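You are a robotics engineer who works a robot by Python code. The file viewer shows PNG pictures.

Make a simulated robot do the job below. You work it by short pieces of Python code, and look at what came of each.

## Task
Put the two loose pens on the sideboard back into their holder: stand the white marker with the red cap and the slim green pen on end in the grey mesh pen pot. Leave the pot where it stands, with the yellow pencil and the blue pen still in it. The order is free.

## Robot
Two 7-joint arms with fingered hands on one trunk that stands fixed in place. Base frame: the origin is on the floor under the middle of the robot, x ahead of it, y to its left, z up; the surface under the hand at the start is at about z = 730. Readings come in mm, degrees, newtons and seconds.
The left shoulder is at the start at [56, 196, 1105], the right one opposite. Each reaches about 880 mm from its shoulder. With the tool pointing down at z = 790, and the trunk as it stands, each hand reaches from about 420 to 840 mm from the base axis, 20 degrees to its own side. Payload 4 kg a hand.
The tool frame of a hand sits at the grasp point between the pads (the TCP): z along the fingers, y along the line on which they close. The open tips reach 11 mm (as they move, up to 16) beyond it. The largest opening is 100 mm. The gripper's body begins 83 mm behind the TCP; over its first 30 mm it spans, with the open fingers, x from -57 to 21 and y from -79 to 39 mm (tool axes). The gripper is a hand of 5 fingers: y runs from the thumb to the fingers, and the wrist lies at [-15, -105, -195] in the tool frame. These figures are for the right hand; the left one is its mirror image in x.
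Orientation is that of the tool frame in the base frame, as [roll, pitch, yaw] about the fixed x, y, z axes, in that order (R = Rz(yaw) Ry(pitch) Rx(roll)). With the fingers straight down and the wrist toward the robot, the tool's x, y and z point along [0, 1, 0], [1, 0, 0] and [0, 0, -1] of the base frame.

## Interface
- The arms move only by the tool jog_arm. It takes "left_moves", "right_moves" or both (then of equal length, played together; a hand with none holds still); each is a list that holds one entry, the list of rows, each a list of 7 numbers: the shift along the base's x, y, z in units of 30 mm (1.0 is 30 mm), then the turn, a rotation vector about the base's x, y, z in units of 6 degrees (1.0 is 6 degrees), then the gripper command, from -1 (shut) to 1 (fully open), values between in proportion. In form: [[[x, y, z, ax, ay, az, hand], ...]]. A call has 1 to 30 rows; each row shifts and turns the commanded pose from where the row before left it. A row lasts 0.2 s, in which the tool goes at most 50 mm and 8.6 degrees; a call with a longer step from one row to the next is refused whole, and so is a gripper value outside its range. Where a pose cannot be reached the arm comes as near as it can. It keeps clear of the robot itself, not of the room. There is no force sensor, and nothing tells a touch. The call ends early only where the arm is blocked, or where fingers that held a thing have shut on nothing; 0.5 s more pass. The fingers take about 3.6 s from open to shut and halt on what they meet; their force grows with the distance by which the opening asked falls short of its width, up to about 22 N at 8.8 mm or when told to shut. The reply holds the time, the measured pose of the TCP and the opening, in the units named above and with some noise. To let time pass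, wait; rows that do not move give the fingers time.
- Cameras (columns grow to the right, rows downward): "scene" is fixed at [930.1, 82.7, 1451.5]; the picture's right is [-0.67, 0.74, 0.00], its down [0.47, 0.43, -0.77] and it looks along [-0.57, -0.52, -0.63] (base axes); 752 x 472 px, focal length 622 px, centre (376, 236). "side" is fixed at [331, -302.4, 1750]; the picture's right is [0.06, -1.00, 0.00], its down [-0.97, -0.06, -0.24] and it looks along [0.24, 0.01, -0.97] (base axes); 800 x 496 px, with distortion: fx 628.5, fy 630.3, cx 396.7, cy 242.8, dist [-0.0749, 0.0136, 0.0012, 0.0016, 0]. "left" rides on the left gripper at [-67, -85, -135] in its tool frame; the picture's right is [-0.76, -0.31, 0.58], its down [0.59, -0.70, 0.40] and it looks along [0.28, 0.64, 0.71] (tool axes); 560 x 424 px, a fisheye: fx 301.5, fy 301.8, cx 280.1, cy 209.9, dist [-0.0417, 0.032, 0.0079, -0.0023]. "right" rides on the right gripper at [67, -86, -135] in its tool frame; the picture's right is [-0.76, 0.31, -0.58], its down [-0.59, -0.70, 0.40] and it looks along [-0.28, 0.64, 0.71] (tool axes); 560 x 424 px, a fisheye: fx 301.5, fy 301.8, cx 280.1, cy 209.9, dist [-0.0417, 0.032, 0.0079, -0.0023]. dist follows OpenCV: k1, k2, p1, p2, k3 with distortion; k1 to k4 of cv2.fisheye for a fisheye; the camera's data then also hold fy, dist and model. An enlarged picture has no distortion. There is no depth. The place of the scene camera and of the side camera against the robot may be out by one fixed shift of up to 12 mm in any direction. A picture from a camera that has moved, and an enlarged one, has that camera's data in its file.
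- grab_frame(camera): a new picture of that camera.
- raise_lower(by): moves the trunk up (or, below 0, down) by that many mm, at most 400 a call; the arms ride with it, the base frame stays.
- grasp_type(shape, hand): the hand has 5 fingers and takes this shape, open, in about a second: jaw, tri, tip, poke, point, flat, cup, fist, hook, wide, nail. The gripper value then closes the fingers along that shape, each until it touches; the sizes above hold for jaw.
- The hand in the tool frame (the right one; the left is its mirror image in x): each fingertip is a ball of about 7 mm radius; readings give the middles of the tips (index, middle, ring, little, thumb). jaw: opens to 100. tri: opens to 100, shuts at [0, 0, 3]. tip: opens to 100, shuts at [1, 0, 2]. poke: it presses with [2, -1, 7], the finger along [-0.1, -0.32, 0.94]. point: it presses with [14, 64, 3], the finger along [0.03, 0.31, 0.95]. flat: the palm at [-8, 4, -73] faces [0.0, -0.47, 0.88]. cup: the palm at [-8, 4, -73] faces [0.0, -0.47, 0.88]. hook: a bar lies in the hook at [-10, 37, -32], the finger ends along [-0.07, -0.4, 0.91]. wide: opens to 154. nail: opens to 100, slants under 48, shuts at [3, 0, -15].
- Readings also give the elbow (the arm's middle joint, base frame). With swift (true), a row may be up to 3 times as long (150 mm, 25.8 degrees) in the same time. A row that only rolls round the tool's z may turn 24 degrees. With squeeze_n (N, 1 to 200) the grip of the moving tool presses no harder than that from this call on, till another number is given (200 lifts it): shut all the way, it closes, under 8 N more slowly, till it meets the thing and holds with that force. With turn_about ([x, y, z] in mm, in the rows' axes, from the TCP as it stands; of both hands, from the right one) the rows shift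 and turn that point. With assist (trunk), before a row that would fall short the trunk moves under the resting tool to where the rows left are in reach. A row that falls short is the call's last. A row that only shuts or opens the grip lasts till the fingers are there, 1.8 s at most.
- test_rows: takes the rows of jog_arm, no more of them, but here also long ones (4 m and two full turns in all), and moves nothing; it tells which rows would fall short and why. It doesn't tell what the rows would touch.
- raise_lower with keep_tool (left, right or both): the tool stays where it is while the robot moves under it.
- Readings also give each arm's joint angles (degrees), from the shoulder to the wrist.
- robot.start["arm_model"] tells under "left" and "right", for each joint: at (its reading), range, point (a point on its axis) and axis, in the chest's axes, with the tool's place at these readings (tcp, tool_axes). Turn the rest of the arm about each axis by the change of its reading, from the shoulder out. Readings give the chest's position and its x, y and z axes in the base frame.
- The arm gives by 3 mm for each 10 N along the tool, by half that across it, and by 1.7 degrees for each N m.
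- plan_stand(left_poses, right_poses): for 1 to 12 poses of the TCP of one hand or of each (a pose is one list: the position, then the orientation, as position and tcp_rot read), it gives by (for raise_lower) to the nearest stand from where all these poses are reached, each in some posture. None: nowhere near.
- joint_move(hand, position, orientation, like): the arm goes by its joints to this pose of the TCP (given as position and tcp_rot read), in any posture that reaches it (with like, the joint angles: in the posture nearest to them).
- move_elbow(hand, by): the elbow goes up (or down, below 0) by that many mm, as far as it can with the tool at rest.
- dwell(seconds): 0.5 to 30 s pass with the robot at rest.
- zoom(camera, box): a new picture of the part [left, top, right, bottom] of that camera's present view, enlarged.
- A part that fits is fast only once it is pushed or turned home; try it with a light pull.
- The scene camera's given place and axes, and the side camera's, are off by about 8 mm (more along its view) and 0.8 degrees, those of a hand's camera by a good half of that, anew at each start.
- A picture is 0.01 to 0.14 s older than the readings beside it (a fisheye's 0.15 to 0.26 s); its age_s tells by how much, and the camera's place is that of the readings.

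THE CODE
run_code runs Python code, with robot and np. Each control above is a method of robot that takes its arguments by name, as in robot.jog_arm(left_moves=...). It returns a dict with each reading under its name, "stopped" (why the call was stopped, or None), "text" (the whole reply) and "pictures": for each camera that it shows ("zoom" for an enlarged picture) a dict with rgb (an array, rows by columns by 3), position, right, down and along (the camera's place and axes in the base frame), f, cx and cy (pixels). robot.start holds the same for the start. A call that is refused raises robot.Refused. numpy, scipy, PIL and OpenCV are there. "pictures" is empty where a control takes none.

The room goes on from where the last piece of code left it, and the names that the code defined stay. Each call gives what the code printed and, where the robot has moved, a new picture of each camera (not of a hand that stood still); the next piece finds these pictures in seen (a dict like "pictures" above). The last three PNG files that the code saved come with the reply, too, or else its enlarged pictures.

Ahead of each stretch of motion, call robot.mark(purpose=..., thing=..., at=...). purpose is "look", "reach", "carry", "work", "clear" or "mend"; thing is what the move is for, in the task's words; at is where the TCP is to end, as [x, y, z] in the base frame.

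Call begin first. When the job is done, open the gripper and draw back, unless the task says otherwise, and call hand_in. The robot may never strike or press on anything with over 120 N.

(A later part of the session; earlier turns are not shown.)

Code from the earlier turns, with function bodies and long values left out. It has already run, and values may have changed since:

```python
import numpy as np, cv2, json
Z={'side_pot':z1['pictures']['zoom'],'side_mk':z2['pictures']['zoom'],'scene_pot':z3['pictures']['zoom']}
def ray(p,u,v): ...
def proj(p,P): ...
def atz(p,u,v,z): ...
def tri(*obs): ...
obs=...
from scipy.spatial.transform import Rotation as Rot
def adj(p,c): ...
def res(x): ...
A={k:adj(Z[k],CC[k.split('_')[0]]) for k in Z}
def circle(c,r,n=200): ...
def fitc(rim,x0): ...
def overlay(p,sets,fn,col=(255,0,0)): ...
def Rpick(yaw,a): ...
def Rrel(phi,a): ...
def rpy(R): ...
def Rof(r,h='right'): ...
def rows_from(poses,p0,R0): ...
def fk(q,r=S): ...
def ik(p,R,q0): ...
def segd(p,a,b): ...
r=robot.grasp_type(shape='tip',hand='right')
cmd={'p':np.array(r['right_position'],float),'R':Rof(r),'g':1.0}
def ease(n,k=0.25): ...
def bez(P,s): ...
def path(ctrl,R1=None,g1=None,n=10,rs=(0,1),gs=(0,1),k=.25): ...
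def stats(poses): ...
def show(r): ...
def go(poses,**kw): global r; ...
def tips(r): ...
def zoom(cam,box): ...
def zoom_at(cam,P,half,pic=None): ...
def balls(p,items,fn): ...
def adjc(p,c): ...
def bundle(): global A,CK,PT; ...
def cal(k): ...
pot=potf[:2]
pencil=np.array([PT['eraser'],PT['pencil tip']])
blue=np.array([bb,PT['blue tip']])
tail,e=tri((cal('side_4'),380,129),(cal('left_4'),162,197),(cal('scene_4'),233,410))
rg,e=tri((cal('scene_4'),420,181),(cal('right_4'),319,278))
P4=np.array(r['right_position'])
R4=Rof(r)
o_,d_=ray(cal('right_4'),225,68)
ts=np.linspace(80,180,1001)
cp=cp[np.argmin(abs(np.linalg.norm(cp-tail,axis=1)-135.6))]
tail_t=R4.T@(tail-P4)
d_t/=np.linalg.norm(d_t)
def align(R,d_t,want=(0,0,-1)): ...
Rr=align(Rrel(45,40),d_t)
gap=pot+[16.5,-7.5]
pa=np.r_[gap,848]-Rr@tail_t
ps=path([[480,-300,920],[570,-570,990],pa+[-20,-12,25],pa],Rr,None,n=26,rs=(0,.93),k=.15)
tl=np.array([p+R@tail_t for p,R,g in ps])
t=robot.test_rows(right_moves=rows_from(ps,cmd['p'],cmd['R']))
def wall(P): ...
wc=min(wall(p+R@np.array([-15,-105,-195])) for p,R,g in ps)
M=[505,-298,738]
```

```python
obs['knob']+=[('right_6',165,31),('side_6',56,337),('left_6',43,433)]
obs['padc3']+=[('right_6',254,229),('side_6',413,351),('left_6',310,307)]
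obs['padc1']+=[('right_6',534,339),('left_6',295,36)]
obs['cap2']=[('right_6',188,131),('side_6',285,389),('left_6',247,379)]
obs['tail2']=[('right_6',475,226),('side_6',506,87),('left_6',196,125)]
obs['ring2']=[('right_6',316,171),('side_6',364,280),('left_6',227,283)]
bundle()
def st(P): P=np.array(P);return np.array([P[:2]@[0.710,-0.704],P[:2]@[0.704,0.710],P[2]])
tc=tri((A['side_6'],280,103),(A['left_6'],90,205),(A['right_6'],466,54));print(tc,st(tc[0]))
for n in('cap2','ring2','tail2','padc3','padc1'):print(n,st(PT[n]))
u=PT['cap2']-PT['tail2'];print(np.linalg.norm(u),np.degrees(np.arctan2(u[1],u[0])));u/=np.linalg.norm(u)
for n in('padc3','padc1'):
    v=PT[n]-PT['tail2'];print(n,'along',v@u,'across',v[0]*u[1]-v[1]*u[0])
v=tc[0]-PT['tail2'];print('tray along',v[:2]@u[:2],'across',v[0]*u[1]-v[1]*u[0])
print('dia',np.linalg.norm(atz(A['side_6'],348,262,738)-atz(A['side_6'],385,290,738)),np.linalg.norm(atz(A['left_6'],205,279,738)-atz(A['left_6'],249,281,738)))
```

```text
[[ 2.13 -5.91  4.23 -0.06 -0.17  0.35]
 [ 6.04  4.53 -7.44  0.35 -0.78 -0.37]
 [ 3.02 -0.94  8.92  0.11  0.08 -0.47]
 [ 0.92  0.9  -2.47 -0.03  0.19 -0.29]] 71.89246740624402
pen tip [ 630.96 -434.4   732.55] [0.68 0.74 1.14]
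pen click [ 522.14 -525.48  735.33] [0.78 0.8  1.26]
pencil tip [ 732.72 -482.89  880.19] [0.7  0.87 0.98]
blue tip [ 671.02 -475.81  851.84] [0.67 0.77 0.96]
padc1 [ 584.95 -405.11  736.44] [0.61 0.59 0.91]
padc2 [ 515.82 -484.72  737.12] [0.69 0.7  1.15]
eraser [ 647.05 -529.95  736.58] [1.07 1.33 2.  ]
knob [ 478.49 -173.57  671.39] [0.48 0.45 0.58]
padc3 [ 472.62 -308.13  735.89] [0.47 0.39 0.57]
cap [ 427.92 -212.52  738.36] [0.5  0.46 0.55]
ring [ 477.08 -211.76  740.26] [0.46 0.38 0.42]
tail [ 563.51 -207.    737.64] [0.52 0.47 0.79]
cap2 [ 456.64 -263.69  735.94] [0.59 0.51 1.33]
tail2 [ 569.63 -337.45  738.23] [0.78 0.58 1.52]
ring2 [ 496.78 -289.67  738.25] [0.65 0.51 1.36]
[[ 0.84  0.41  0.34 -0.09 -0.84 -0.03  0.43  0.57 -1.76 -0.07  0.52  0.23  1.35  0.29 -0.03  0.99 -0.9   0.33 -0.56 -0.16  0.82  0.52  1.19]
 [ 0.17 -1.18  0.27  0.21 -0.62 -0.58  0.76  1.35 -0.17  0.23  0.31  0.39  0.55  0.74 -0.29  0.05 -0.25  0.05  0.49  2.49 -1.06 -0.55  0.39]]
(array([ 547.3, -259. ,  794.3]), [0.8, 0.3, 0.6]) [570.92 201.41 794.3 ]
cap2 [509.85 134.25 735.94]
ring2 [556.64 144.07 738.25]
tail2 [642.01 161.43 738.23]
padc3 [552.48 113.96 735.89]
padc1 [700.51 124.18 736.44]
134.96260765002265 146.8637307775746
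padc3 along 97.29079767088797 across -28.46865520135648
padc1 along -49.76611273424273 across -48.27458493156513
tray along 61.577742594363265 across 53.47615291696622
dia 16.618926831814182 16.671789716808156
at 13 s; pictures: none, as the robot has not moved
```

```python
u2=np.r_[u[:2]/np.linalg.norm(u[:2]),0];Gp=PT['tail2']+108*u2;Gp[2]=738;print(Gp)
robot.mark(purpose='mend',thing='white marker with the red cap',at=[float(Gp[0]),float(Gp[1]),741])
r=robot.grasp_type(shape='tri',hand='right');cmd['g']=1.0;show(r)
Rm2=Rpick(146.9,10)
ps=path([Gp+[3,-8,110],Gp+[0,0,36]],Rm2,-0.32,n=13,rs=(0,.8),gs=(0,.95));stats(ps)
G=np.linspace(1,-0.32,14)[1:];ps=[(p,R,g) for (p,R,_),g in zip(ps,G)]
for p,R,g in ps:
    m=p+R@np.array([-11,(g+1)*25+8,4]);print(st(m).round(0),end=' ')
t=robot.test_rows(right_moves=rows_from(ps,cmd['p'],cmd['R']));print(t['text'])
if t['text'].startswith('every row'):
    go(ps);print(tips(r))
    Z['right_7']=zoom('right',[150,170,350,370]);Z['scene_7']=zoom_at('scene',Gp+[0,0,30],45)
```

```text
[ 479.2  -278.41  738.  ]
stopped None clock 14.1
  position [508.6, -345.1, 908.9]
  tcp_rot [153.0, 10.8, 130.9]
  opening 95.6
  fingertips [[7.2, 51.3, 2.2], [-9.2, 52.1, 4.4], [-24.2, -17.5, -40.2], [-33.1, -16.2, -50.3], [-0.3, -54.8, 4.6]]
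  joint angles [-2.8, 63.5, 17.9, 113.9, 95.2, -46.7, -40.9]
  elbow [63.1, -506.3, 958.2]
  chest [37.1, -1.3, 1107.1]  cmd [ 508.8 -344.8  909. ] [152.9  10.8 131.1]
rows 13 max step 16.02618276326875 3.6764228432971215
[613. 165. 930.] [607. 165. 923.] [598. 167. 910.] [588. 169. 895.] [578. 171. 878.] [569. 173. 862.] [561. 173. 845.] [554. 174. 828.] [548. 173. 810.] [544. 172. 794.] [543. 171. 782.] [542. 169. 774.] [542. 166. 772.] every row is in reach
right fingertips at the last pose, as now bent (base frame): [[502.0, -230.0, 771.0], [516.0, -238.0, 771.0], [484.0, -300.0, 818.0], [491.0, -303.0, 829.0], [450.0, -323.0, 770.0]]
stopped None clock 17.3
  position [477.6, -279.3, 774.3]
  tcp_rot [179.8, 9.8, 146.9]
  opening 36.4
  fingertips [[7.7, 24.5, 2.9], [-9.0, 23.5, 4.1], [-24.3, -16.0, -40.7], [-33.3, -16.0, -48.8], [0.5, -26.2, 2.9]]
  joint angles [19.3, 62.4, -19.6, 114.5, 72.8, -59.0, -31.6]
  elbow [117.9, -495.9, 945.7]
  chest [35.0, 0.3, 1107.8]  cmd [ 479.2  -278.41  774.  ] [180.   10.  146.9]
[[ 485.03 -254.89  770.22]
 [ 498.44 -264.82  771.87]
 [ 483.05 -302.12  818.49]
 [ 489.31 -306.24  828.  ]
 [ 463.31 -301.25  771.27]]
at 17 s; pictures: scene, right, side, 079_zoom.png, 081_zoom.png
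```

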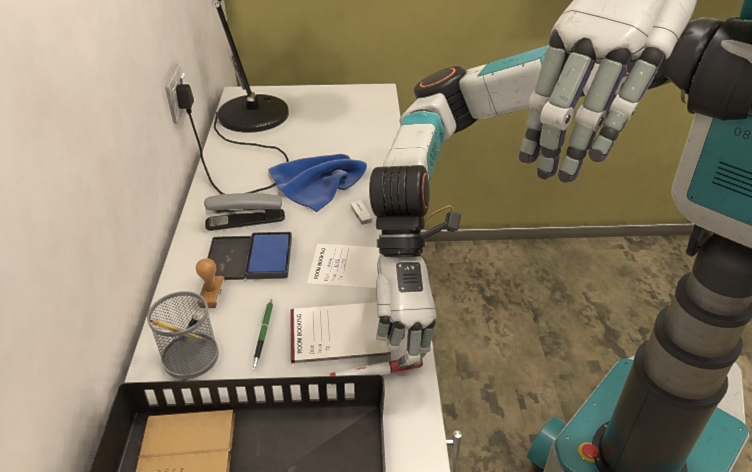

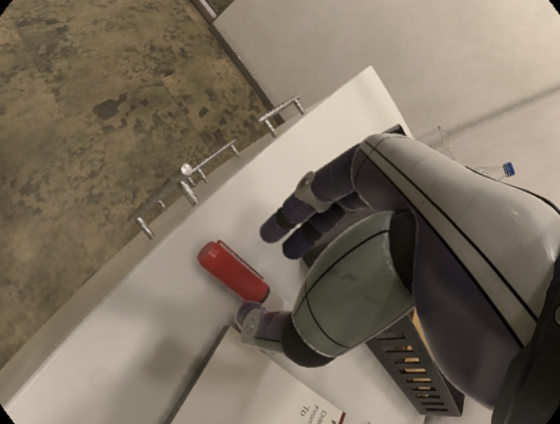

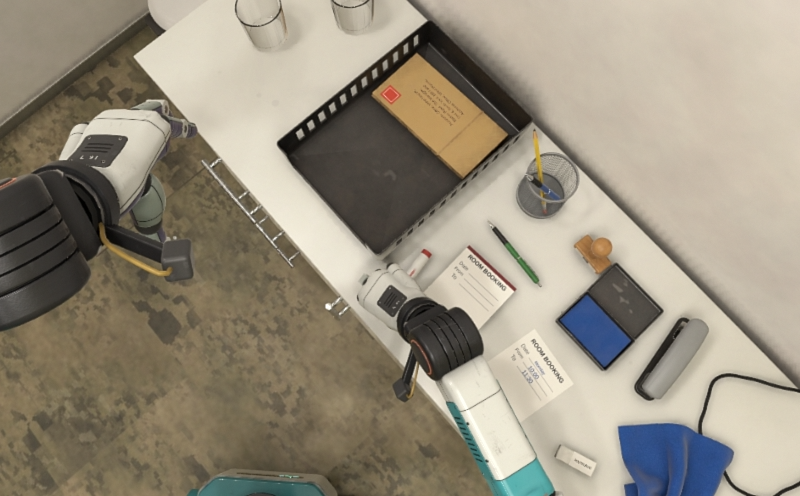

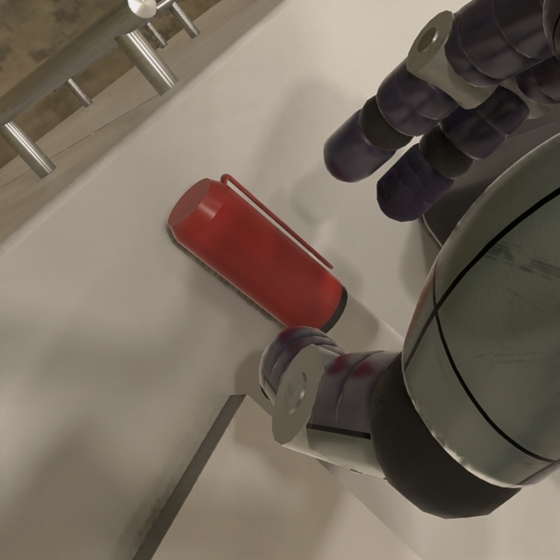

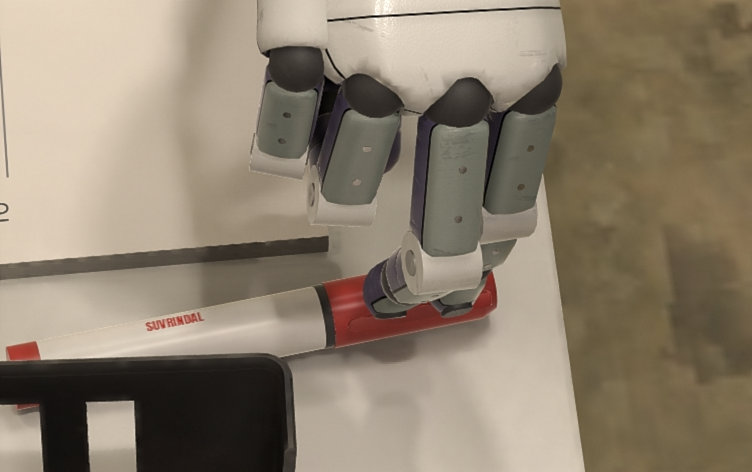

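```python
c7=cal('right_7');print(proj(c7,[PT['cap2'],PT['padc3'],PT['knob']]),'seen 189,203 246,394 142,5')
print(tri((c7,189,203),(A['side_6'],285,389),(A['left_6'],247,379)))
Rm2=Rpick(146.9,8);yv=Rm2[:,1]
pg=np.r_[Gp[:2],740.2]+2.0*yv
ps=path([pg+[0,0,20],pg],Rm2,None,n=6,k=.45);go(ps);print(tips(r))
T8=tips(r);print('across',(T8-Gp)@yv,'along',(T8-PT['tail2'])@u2)
Z['right_8']=zoom('right',[180,190,340,350]);Z['scene_8']=zoom_at('scene',Gp+[0,0,15],36)
```

```text
[[187.71 211.78]
 [247.37 397.83]
 [144.4    6.06]] seen 189,203 246,394 142,5
(array([ 456.3, -263.1,  738. ]), [1.3, 0.8, 0.8])
stopped None clock 18.8
  position [480.6, -276.5, 742.6]
  tcp_rot [179.9, 8.3, 147.0]
  opening 35.6
  fingertips [[7.7, 24.5, 2.9], [-9.5, 23.8, 4.1], [-23.7, -17.7, -40.6], [-33.3, -16.0, -48.8], [0.4, -24.8, 2.9]]
  joint angles [18.8, 59.9, -21.6, 110.6, 72.6, -57.6, -34.5]
  elbow [123.1, -486.5, 936.0]
  chest [35.6, 0.3, 1106.6]  cmd [ 480.29 -276.74  740.2 ] [180.    8.  146.9]
[[ 487.9  -252.02  738.66]
 [ 501.94 -261.97  739.96]
 [ 485.68 -300.99  786.17]
 [ 493.57 -304.1   795.67]
 [ 467.12 -297.31  739.63]]
across [ 26.86  26.19 -15.37 -13.67 -22.43] along [115.14  97.94  90.24  81.92 107.79]
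at 19 s; pictures: scene, right, side, 084_zoom.png, 086_zoom.png
```

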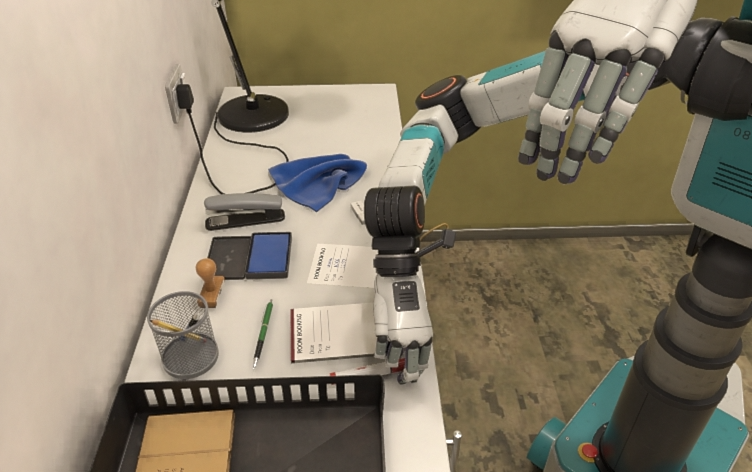

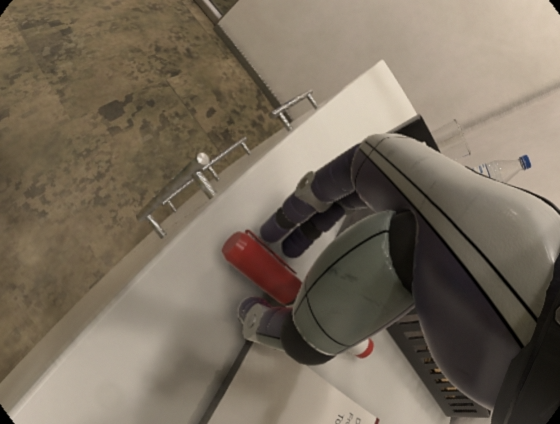

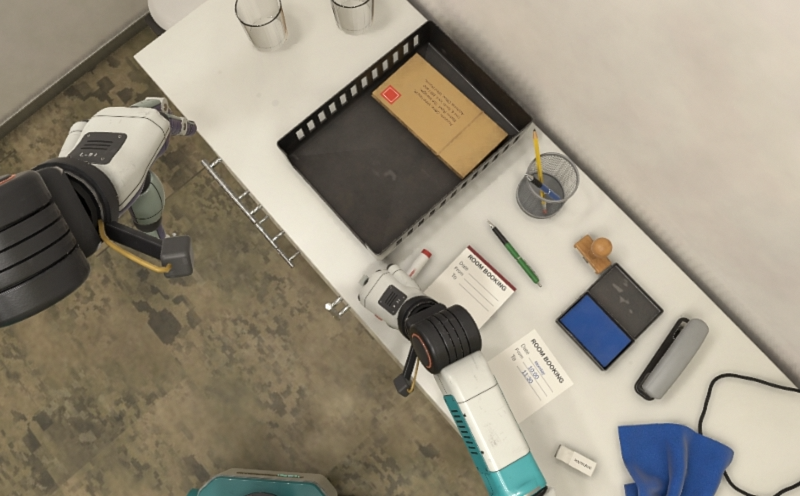

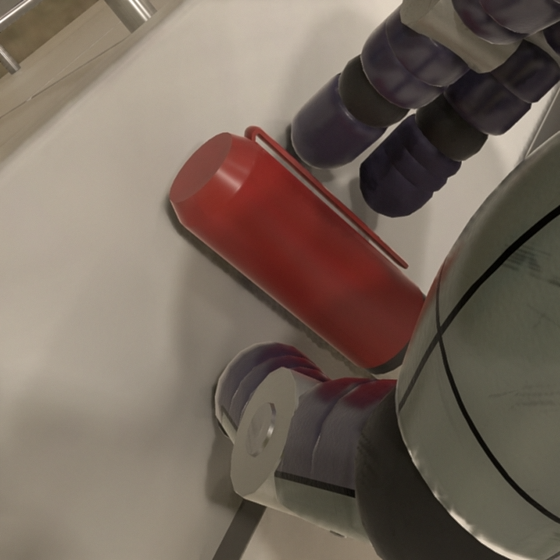

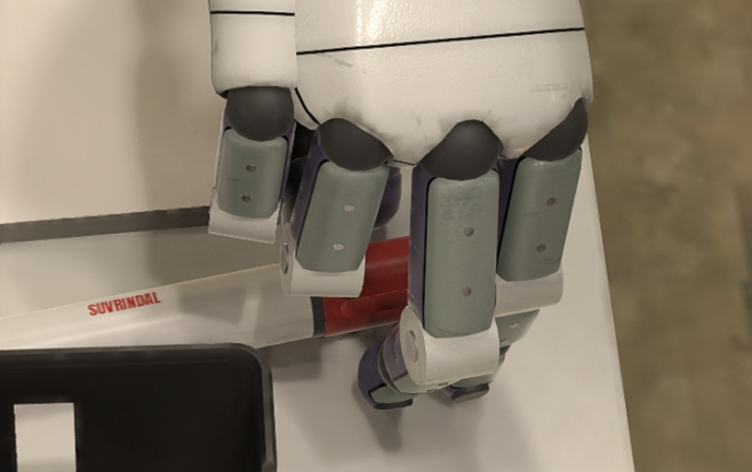

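```python
g_=robot.grab_frame(camera='right');print(g_['text'])
pc=g_['pictures']['right'];print(pc['position'],seen['right']['position'],Z['right_7']['position'])
Z['right_8b']=zoom('right',[220,280,280,340]);Z['right_8c']=zoom('right',[250,205,310,265])
c8=cal('right_8');print(proj(c8,[[456.3,-263.1,738],T8[0],T8[1],T8[4]]),'seen 201,167 326,134 393,184 268,395')
o_,d_=ray(c7,231,395);o2,d2=ray(c7,246,394);P=PT['padc3']
for o,d in((o_,d_),(o2,d2)):
    tt=(P[:2]-o[:2])@d[:2]/(d[:2]@d[:2]);print(o+tt*d)
```

```text
taken
[ 360.4 -303.9  865.2] [ 360.4 -303.9  865.2] [ 355.2 -302.5  893. ]
[[202.43 167.69]
 [340.1  124.29]
 [401.98 179.76]
 [275.24 381.87]] seen 201,167 326,134 393,184 268,395
[ 472.68 -307.34  728.93]
[ 472.69 -307.25  735.28]
at 19 s; pictures: 089_zoom.png, 090_zoom.png
```

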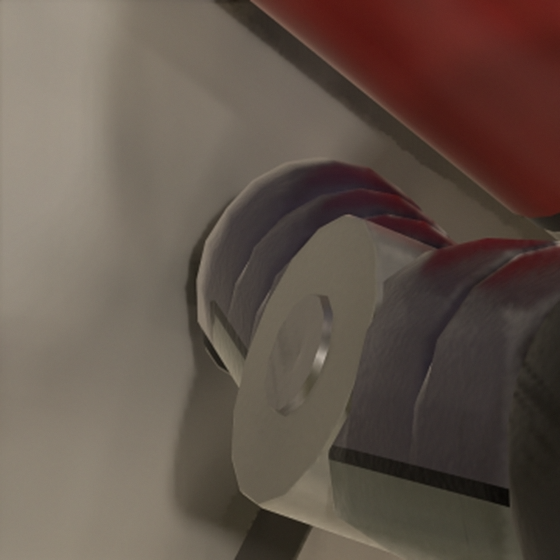

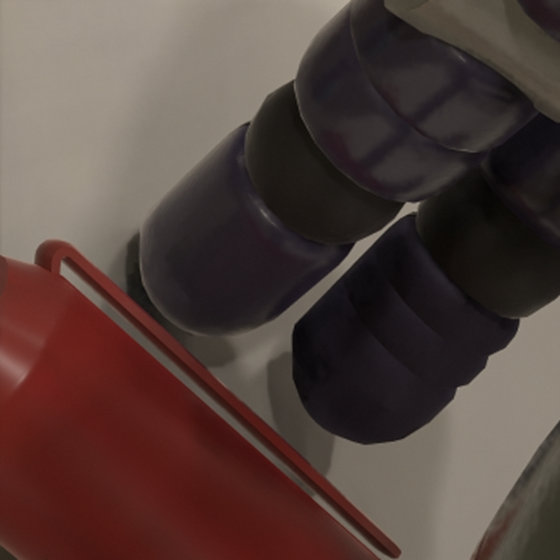

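```python
Rg=Rpick(146.9,5);Rg=Rot.from_rotvec(np.radians(-3)*u2).as_matrix()@Rg;print('tool y',Rg[:,1])
assert Rg[2,1]>0
pg=np.r_[Gp[:2],740.8]
go([(pg,Rg,-0.45),(pg,Rg,-1.0),(pg,Rg,-1.0)],squeeze_n=6)
T9=tips(r);print(T9,'across',(T9-Gp)@yv,'along',(T9-PT['tail2'])@u2)
Z['right_9']=zoom('right',[200,200,340,340]);Z['left_9']=zoom_at('left',Gp+[0,0,15],36)
```

```text
tool y [0.55 0.84 0.05]
stopped None clock 21.6
  position [479.5, -279.4, 743.7]
  tcp_rot [177.3, 5.2, 146.6]
  opening 15.0
  fingertips [[9.0, 12.6, 2.9], [-8.8, 10.2, 3.1], [-23.4, -18.6, -48.6], [-31.6, -17.6, -58.3], [-0.1, -17.3, 2.5]]
  joint angles [17.9, 60.1, -20.1, 108.4, 78.6, -56.8, -37.7]
  elbow [115.5, -490.0, 936.5]
  chest [35.6, 0.2, 1106.5]  cmd [ 479.2  -278.41  740.8 ] [176.99   5.   146.64]
[[ 479.2  -263.96  740.59]
 [ 492.7  -275.73  741.89]
 [ 483.86 -307.27  793.29]
 [ 490.24 -310.83  803.73]
 [ 470.39 -293.95  740.41]] across [ 12.11   9.63 -21.63 -21.12 -17.83] along [115.9   98.16  88.32  81.04 106.89]
at 22 s; pictures: scene, right, side, 092_zoom.png, 094_zoom.png
```

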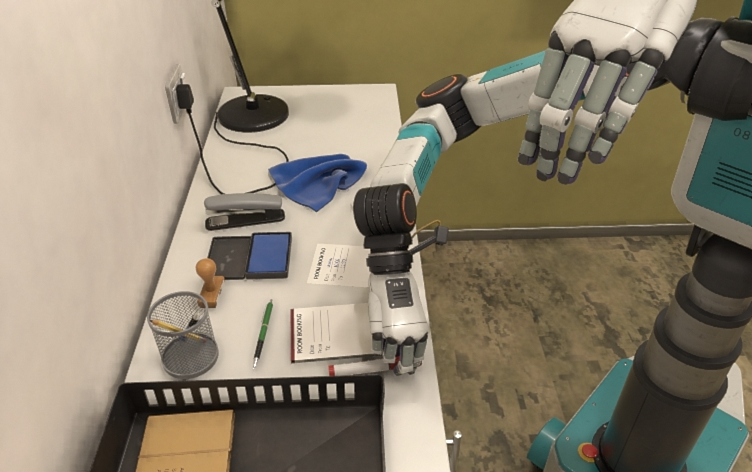

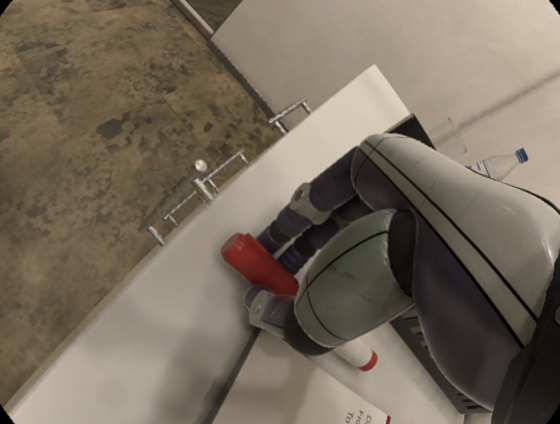

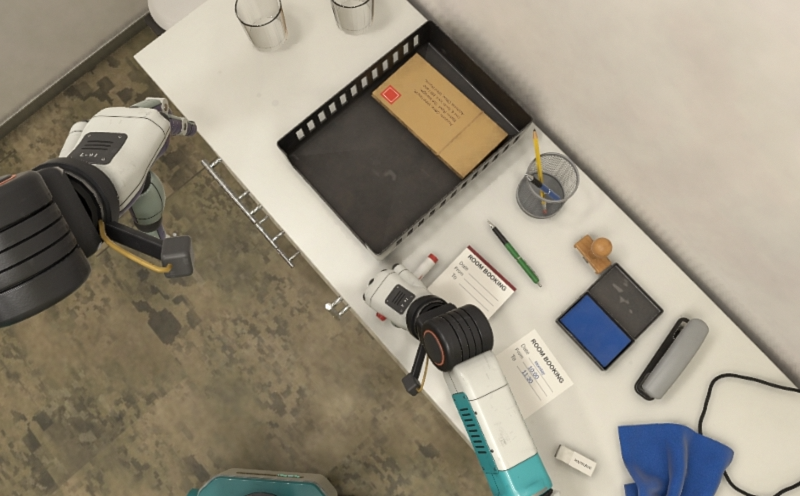

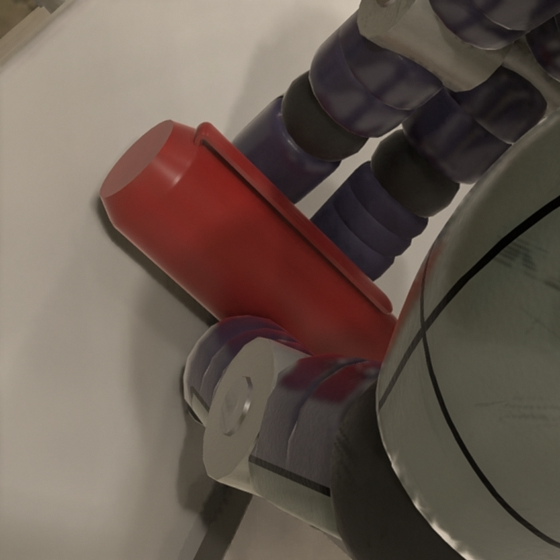

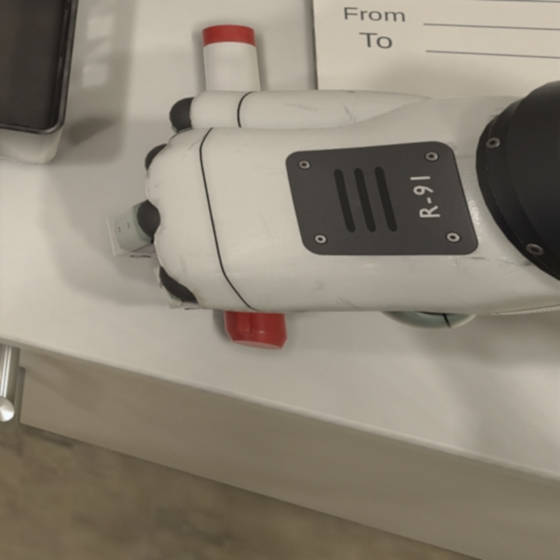

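```python
robot.mark(purpose='carry',thing='white marker with the red cap',at=[695,-534,865])
ps=path([cmd['p']+[0,0,22]],None,None,n=5,k=.4);go(ps)
Z['right_10']=zoom('right',[200,200,340,340])
r=robot.dwell(seconds=2);show(r)
Z['right_11']=zoom('right',[200,200,340,340])
def flow(a,b,pts):
    ga=cv2.cvtColor(Z[a]['rgb'],cv2.COLOR_RGB2GRAY);gb=cv2.cvtColor(Z[b]['rgb'],cv2.COLOR_RGB2GRAY)
    p=np.float32(pts)[:,None];q,s,e=cv2.calcOpticalFlowPyrLK(ga,gb,p,None,winSize=(41,41),maxLevel=2);return (q-p)[:,0]
pts=[(150,160),(205,135),(383,305),(235,403),(320,120),(410,175)]
print(flow('right_9','right_10',pts).T);print(flow('right_10','right_11',pts).T)
```

```text
stopped None clock 23.8
  position [479.2, -277.5, 762.2]
  tcp_rot [177.3, 5.0, 146.6]
  opening 11.9
  fingertips [[7.5, 13.0, 4.0], [-8.8, 10.2, 3.1], [-23.4, -17.8, -54.7], [-32.2, -16.8, -63.2], [-0.8, -17.4, 3.2]]
  joint angles [19.2, 61.2, -19.4, 110.3, 79.4, -58.5, -35.6]
  elbow [117.5, -492.0, 938.4]
  chest [36.1, 0.1, 1106.5]  cmd [ 479.2  -278.41  762.8 ] [176.99   5.   146.64]
stopped None clock 25.8
  position [479.2, -277.3, 762.1]
  tcp_rot [177.3, 5.0, 146.6]
  opening 11.9
  fingertips [[7.5, 13.0, 4.0], [-8.8, 10.2, 3.1], [-23.4, -17.8, -54.7], [-32.2, -16.8, -63.2], [-0.8, -17.4, 3.2]]
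  joint angles [19.2, 61.2, -19.5, 110.3, 79.4, -58.5, -35.6]
  elbow [117.5, -492.0, 938.4]
  chest [36.1, 0.1, 1106.5]  cmd [ 479.2  -278.41  762.8 ] [176.99   5.   146.64]
[[  -1.63   -0.63   -0.65    1.93   -1.55 -231.71]
 [   4.1     4.16    1.76   -1.31   16.07 -196.57]]
[[-0.   -0.08 -0.    0.04 -0.01 -0.39]
 [ 0.12  0.18  0.09  0.01  0.05 -0.47]]
at 26 s; pictures: scene, right, side, 097_zoom.png, 099_zoom.png
```

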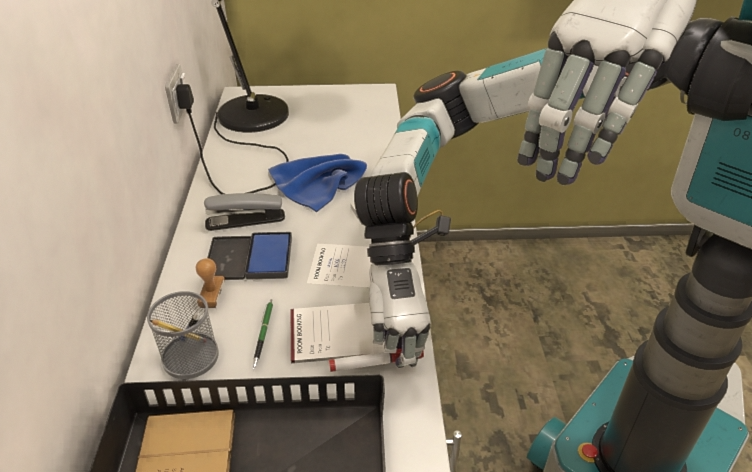

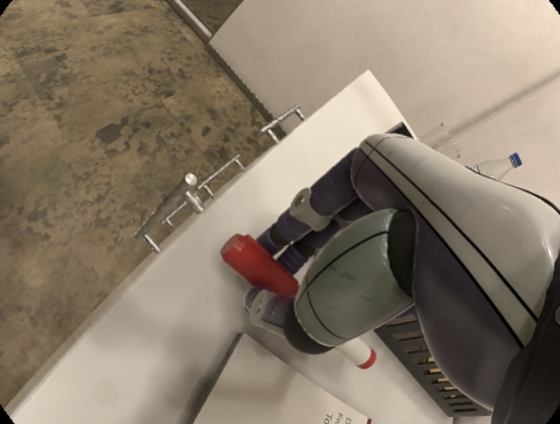

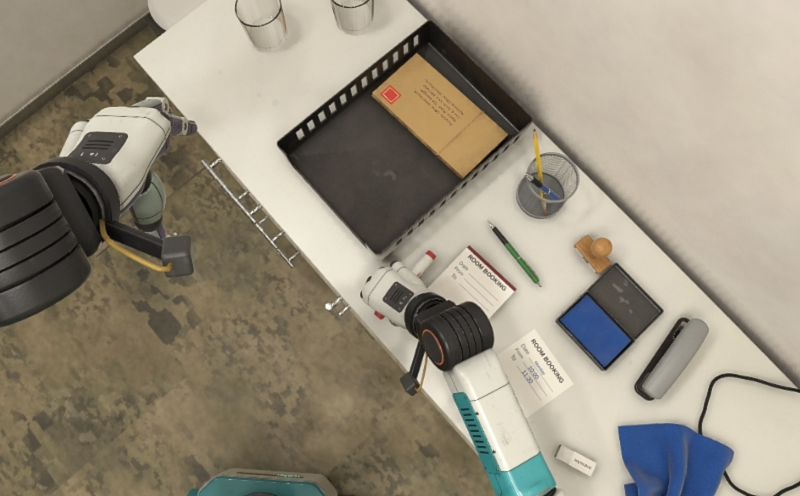

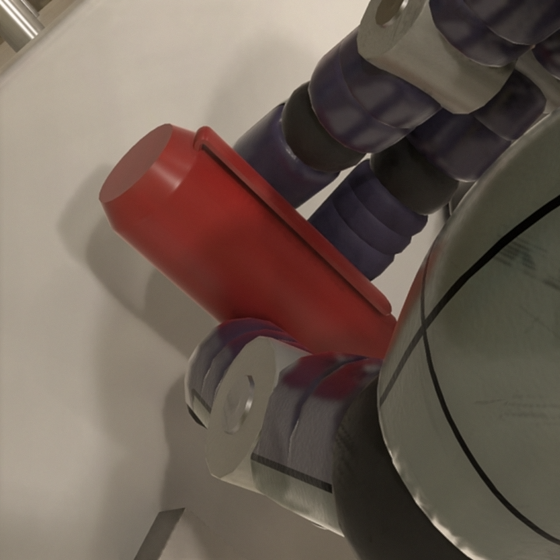

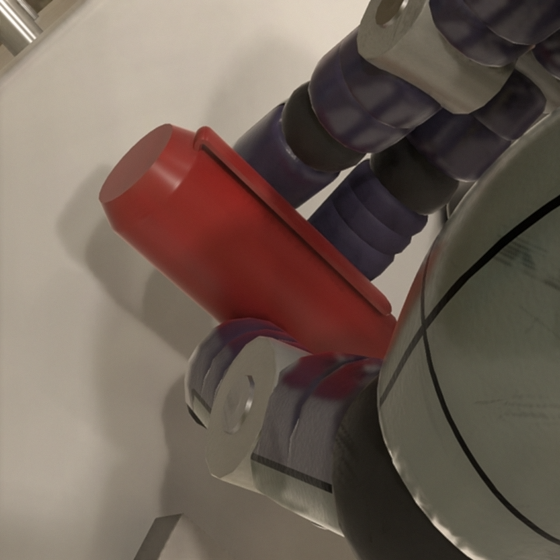

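```python
Pm=[540,-320,757]
Z['side_11']=zoom_at('side',[510,-300,757],50);Z['left_11']=zoom_at('left',[510,-300,757],42);Z['scene_11']=zoom_at('scene',[510,-300,765],45)
```

```text
at 26 s; pictures: 102_zoom.png, 104_zoom.png, 106_zoom.png
```

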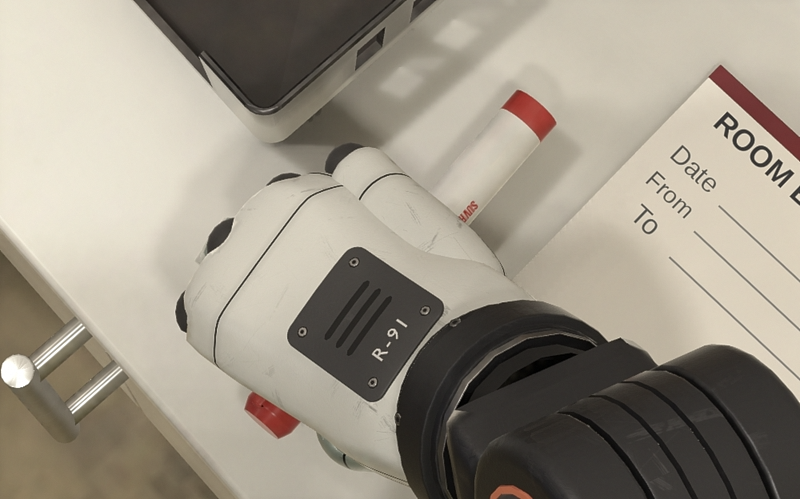

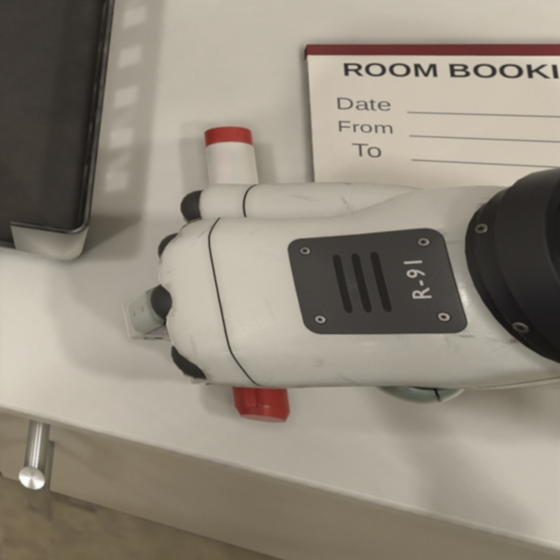

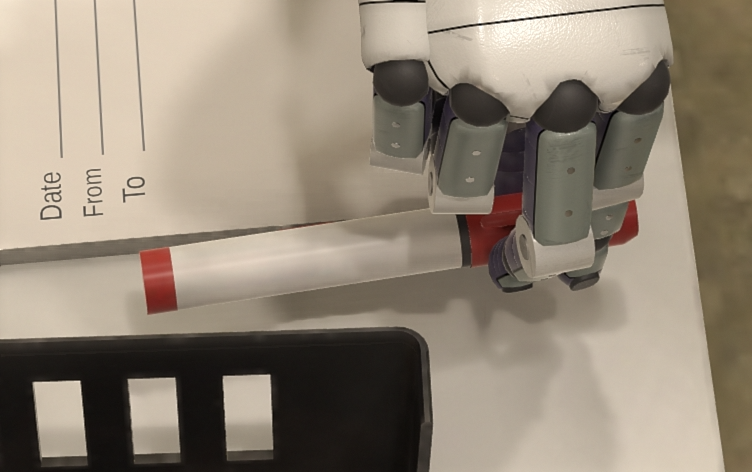

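```python
tail,e=tri((cal('side_11'),538,107),(cal('left_11'),228,131),(cal('scene_11'),145,283));print(tail,e)
cp,e=tri((cal('side_11'),263,425),(cal('left_11'),262,417),(cal('scene_11'),636,217),(cal('right_11'),134,163));print(cp,e)
P4=np.array(r['right_position']);R4=Rof(r)
tail_t=R4.T@(tail-P4);cap_t=R4.T@(cp-P4);d_t=(tail_t-cap_t)/np.linalg.norm(tail_t-cap_t);print(tail_t,cap_t,d_t,'axis at x=0',cap_t-d_t*cap_t[0]/d_t[0])
# curled finger PIP joints from the scene picture, for several assumed tool y
for nm,(uu,vv) in {'little PIP':(400,142),'ring PIP':(462,185),'mid PIP':(560,245),'little MCP':(402,72),'ring MCP':(476,96)}.items():
    o,d=ray(cal('scene_11'),uu,vv);o=R4.T@(o-P4);d=R4.T@d
    print(nm,[(o+d*(y-o[1])/d[1]).round(0) for y in (15,22,30)])
```

```text
[ 562.2 -344.6  754.3] [0.9, 1.0, 0.3]
[ 455.2 -261.8  757.8] [1.2, 1.5, 1.4, 1.7]
[-105.26  -11.29   16.53] [28.83 -0.36  1.78] [-0.99 -0.08  0.11] axis at x=0 [-0.   -2.71  4.95]
little PIP [array([-46.,  15., -52.]), array([-48.,  22., -60.]), array([-51.,  30., -68.])]
ring PIP [array([-28.,  15., -34.]), array([-30.,  22., -41.]), array([-33.,  30., -50.])]
mid PIP [array([ 2., 15., -6.]), array([ -1.,  22., -14.]), array([ -4.,  30., -23.])]
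little MCP [array([-47.,  15., -77.]), array([-49.,  22., -84.]), array([-52.,  30., -92.])]
ring MCP [array([-27.,  15., -66.]), array([-29.,  22., -73.]), array([-32.,  30., -81.])]
at 26 s; pictures: none, as the robot has not moved
```

```python
from scipy.optimize import minimize
HS=np.array([(8,13,3,9),(8,24,3,9),(-9,10,3,9),(-9,24,3,9),(-10,30,-12,9),(-9,40,-35,11),(0,-17,3,9),(0,-25,3,9),(0,-30,-24,13),(0,-28,-55,14),(0,-32,-85,22),
(-30,22,-40,13),(-31,24,-34,13),(-24,-17,-40,9),(-27,0,-33,9),(-46,15,-50,13),(-47,18,-44,13),(-40,-2,-43,9),(-33,-16,-49,9),(-47,12,-78,12),(-45,-10,-100,14),(-42,-35,-125,16),(-15,-72,-151,40),(-15,-105,-195,50)],float)
RIMZ=825.0
def segd_v(P,a,b):
    P=np.atleast_2d(P);t=np.clip((P-a)@(b-a)/((b-a)@(b-a)),0,1);return np.linalg.norm(P-a-t[:,None]*(b-a),axis=1)
inpot=[(pencil,4),(blue,5.5)]
def clear_pts(P,rad):
    rr=np.linalg.norm(P[:,:2]-pot,axis=1)
    dw=np.hypot(rr-40.5,np.maximum(0,P[:,2]-RIMZ))-2.5-rad
    return np.min([dw]+[segd_v(P,*s)-q-rad for s,q in inpot]+[wall(P)+5-rad],axis=0)
def pose_of(x,a0):
    w=np.array([x[3],x[4],-100.]);w/=np.linalg.norm(w);R=align(Rrel(x[5],a0),d_t,w);return x[:3]-R@tail_t,R,w
def plan(a0,rad,HS,cm,ch,x0,phis=(38,60),lean=36):
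    def cons(x):
        p,R,w=pose_of(x,a0)
        return np.r_[clear_pts(x[:3]-np.linspace(0,150,31)[:,None]*w,rad)-cm,clear_pts(p+HS[:,:3]@R.T,HS[:,3])-ch,lean-np.hypot(x[3],x[4])]
    s=minimize(lambda x:x[2]+0.002*(x[3]**2+x[4]**2),x0,constraints={'type':'ineq','fun':cons},bounds=[(630,730),(-570,-470),(736,820),(-50,50),(-50,50),phis],method='SLSQP')
    p,R,w=pose_of(s.x,a0);print(s.success,s.x,'rel',s.x[:2]-pot,'tcp',p,rpy(R),'min',cons(s.x).min().round(2));return s.x,p,R,w
for cm,ch in((7,7),(6,6),(5,5)):
    out=plan(6,8.4,HS,cm,ch,np.r_[gap,790,-5,-5,45])
```

```text
True [ 692.61 -541.35  743.68    8.95    3.52   60.  ] rel [ 13.9  -17.82] tcp [ 682.91 -550.69  849.97] [103.42 -81.75 135.8 ] min -0.0
True [ 691.17 -543.57  741.68    6.99   -0.41   60.  ] rel [ 12.47 -20.04] tcp [ 683.55 -548.72  848.42] [118.34 -80.67 121.07] min -0.0
True [ 689.86 -545.46  739.81    5.07   -3.83   60.  ] rel [ 11.15 -21.93] tcp [ 684.28 -546.95  846.79] [128.98 -79.37 110.61] min 0.0
at 26 s; pictures: none, as the robot has not moved
```

```python
stamp=np.array([579.8,-608.6,790.5])
print('stapler',tri((A['side'],696,326),(A['scene'],212,203)),tri((A['side'],650,390),(A['scene'],277,201)))
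PALM=np.array([(-45,y,z,14) for y,z in((10,-80),(-10,-80),(-30,-90),(-50,-105),(-10,-105),(-30,-120),(-55,-130))]+[(-15,-72,-151,42),(-15,-105,-195,58)],float)
def plan(a0,rad,HS,cm,ch,x0,phis=(38,60),lean=36):
    def cons(x):
        p,R,w=pose_of(x,a0);Q=p+PALM[:,:3]@R.T
        return np.r_[clear_pts(x[:3]-np.linspace(0,150,31)[:,None]*w,rad)-cm,clear_pts(p+HS[:,:3]@R.T,HS[:,3])-ch,lean-np.hypot(x[3],x[4]),np.linalg.norm(Q-stamp,axis=1)-17-PALM[:,3]-14,Q[:,2]-PALM[:,3]-808]
    s=minimize(lambda x:x[2]+0.002*(x[3]**2+x[4]**2),x0,constraints={'type':'ineq','fun':cons},bounds=[(630,730),(-570,-470),(736,820),(-50,50),(-50,50),phis],method='SLSQP')
    p,R,w=pose_of(s.x,a0);print(s.success,s.x,'rel',s.x[:2]-pot,'tcp',p,'z axis',R[:,2],'min',cons(s.x).min().round(2));return s.x,p,R,w
for ph in((38,45),(38,60),(38,52)):
    out=plan(6,8.4,HS,7,7,np.r_[gap,790,-5,-5,45],ph)
xo,pf,Rf,wf=out
pa=pf+wf*(845-xo[2])/wf[2];print(pa,pa+Rf@tail_t)
ps=path([[478,-283,900],[560,-540,1010],pa+[-18,-10,25],pa],Rf,None,n=30,rs=(0.17,.93),k=.15);stats(ps)
tl=np.array([p+R@tail_t for p,R,g in ps]);print(np.c_[tl,[st(x)[1] for x in tl]].round(0).T)
print('clear',min(min(segd(x,*pencil),segd(x,*blue)) for x in tl))
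t=robot.test_rows(right_moves=rows_from(ps,cmd['p'],cmd['R']));print(t['text'])
```

```text
stapler (array([ 464.6, -756.1,  785.2]), [0.0, 0.0]) (array([ 366.3, -688.7,  769.8]), [2.3, 2.3])
True [ 691.15 -542.4   755.58   -3.98   -3.08   45.  ] rel [ 12.45 -18.86] tcp [ 693.82 -544.46  862.66] z axis [ 0.7   0.69 -0.16] min -0.0
True [ 691.06 -542.46  752.87   -4.67   -4.56   60.  ] rel [ 12.35 -18.93] tcp [ 695.9  -543.17  859.9 ] z axis [ 0.5   0.85 -0.17] min -0.0
True [ 691.13 -542.42  754.47   -6.05   -5.15   52.  ] rel [ 12.42 -18.88] tcp [ 696.68 -542.43  861.47] z axis [ 0.61  0.77 -0.19] min -0.0
[ 702.16 -537.77  952.  ] [ 696.61 -537.75  845.  ]
rows 30 max step 18.009682060061028 5.953606374326687
[[ 562.  562.  563.  564.  566.  569.  570.  570.  570.  570.  571.  572.  573.  575.  577.  580.  584.  589.  594.  601.  609.  618.  629.  641.
   655.  670.  682.  691.  695.  697.]
 [-346. -346. -348. -351. -358. -367. -379. -393. -408. -422. -436. -450. -462. -474. -485. -495. -505. -513. -520. -527. -532. -537. -540. -541.
  -541. -538. -540. -539. -538. -538.]
 [ 757.  763.  773.  786.  803.  818.  830.  837.  843.  847.  851.  855.  858.  860.  862.  863.  865.  866.  867.  868.  868.  868.  868.  867.
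   864.  860.  855.  850.  846.  845.]
 [ 150.  150.  149.  147.  144.  140.  133.  122.  112.  101.   92.   83.   75.   68.   62.   57.   53.   50.   49.   49.   51.   54.   59.   67.
    77.   90.   97.  103.  107.  109.]]
clear 41.77482373642141
every row is in reach
right fingertips at the last pose, as now bent (base frame): [[714.0, -539.0, 960.0], [713.0, -541.0, 943.0], [652.0, -571.0, 938.0], [648.0, -580.0, 931.0], [690.0, -523.0, 949.0]]
at 26 s; pictures: scene, side
```

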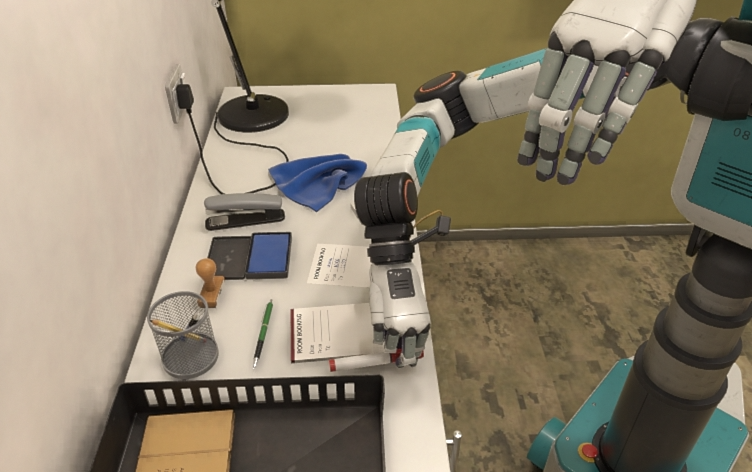

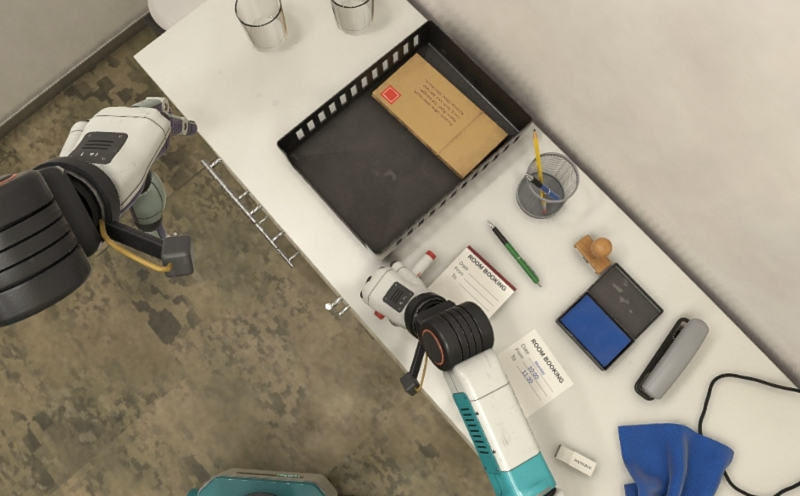

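```python
robot.mark(purpose='carry',thing='white marker with the red cap',at=[float(v) for v in pf])
go(ps[:14])
Z['right_12']=zoom('right',[200,200,340,340]);print(flow('right_11','right_12',pts).T)
```

```text
stopped None clock 29.1
  position [533.3, -395.3, 919.5]
  tcp_rot [156.8, -23.7, 122.2]
  opening 11.9
  fingertips [[7.5, 13.0, 4.0], [-8.8, 10.2, 3.1], [-23.4, -17.8, -54.7], [-32.2, -16.8, -63.2], [-0.8, -17.4, 3.2]]
  joint angles [18.3, 65.6, 3.4, 89.8, 112.7, -61.6, -26.5]
  elbow [112.6, -511.4, 976.5]
  chest [36.0, 0.1, 1106.5]  cmd [ 530.98 -397.01  920.14] [157.01 -23.7  122.1 ]
[[-177.2   -41.79    0.21    1.46  -51.45 -145.98]
 [-246.23 -225.03    1.     -3.86  -37.64 -209.83]]
at 29 s; pictures: scene, right, side, 110_zoom.png
```

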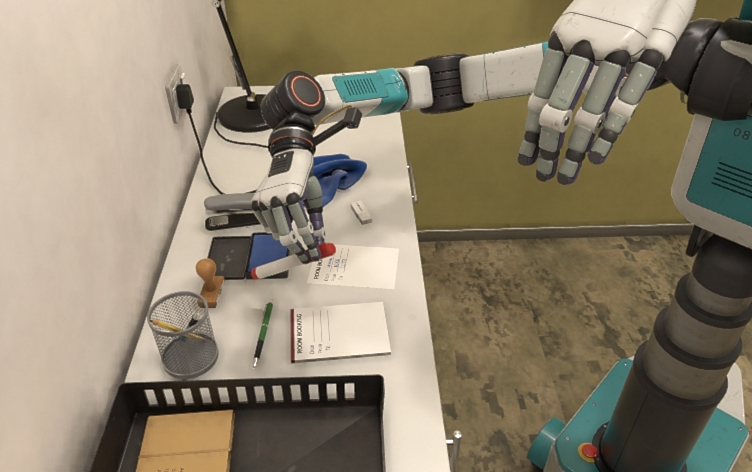

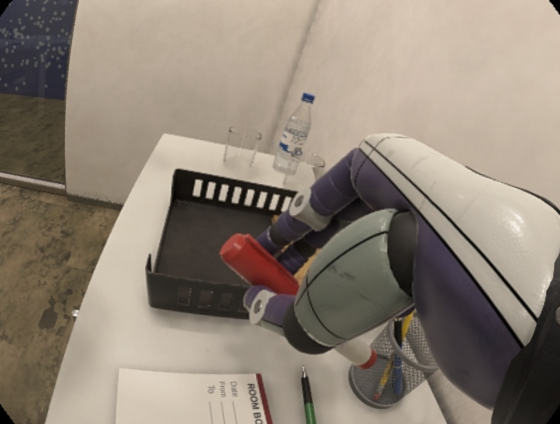

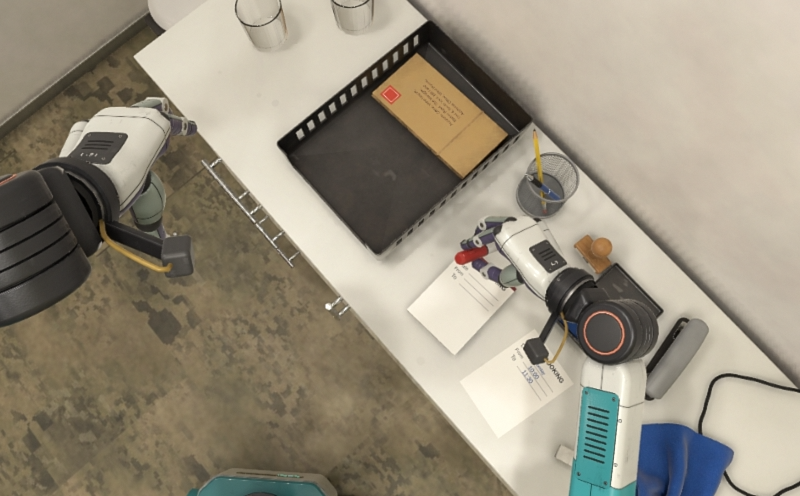

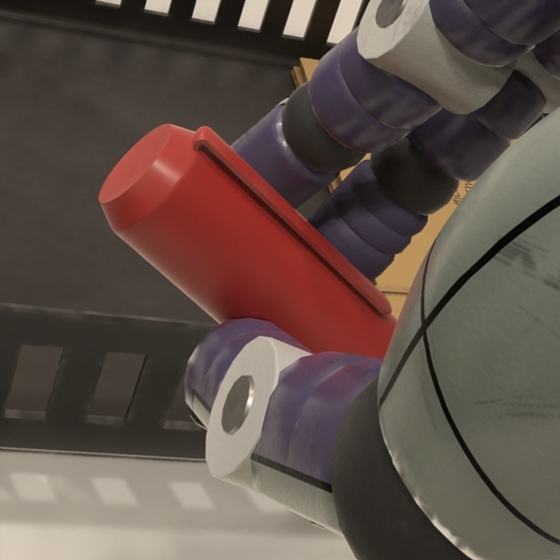

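```python
go(ps[14:])
Z['right_13']=zoom('right',[200,200,424,424]);Z['scene_13']=zoom_at('scene',[680,-540,890],85);Z['left_13']=zoom_at('left',[690,-540,870],50)
```

```text
stopped None clock 32.8
  position [701.0, -535.8, 950.5]
  tcp_rot [161.7, -78.4, 70.6]
  opening 11.9
  fingertips [[7.5, 13.0, 4.0], [-8.8, 10.2, 3.1], [-23.4, -17.8, -54.7], [-32.2, -16.8, -63.2], [-0.8, -17.4, 3.2]]
  joint angles [49.5, 49.5, -6.5, 45.3, 114.6, -45.3, 5.1]
  elbow [230.6, -456.6, 960.3]
  chest [36.1, 0.1, 1106.5]  cmd [ 702.16 -537.77  952.  ] [160.9  -78.66  71.27]
at 33 s; pictures: scene, right, side, 113_zoom.png, 115_zoom.png, 117_zoom.png
```

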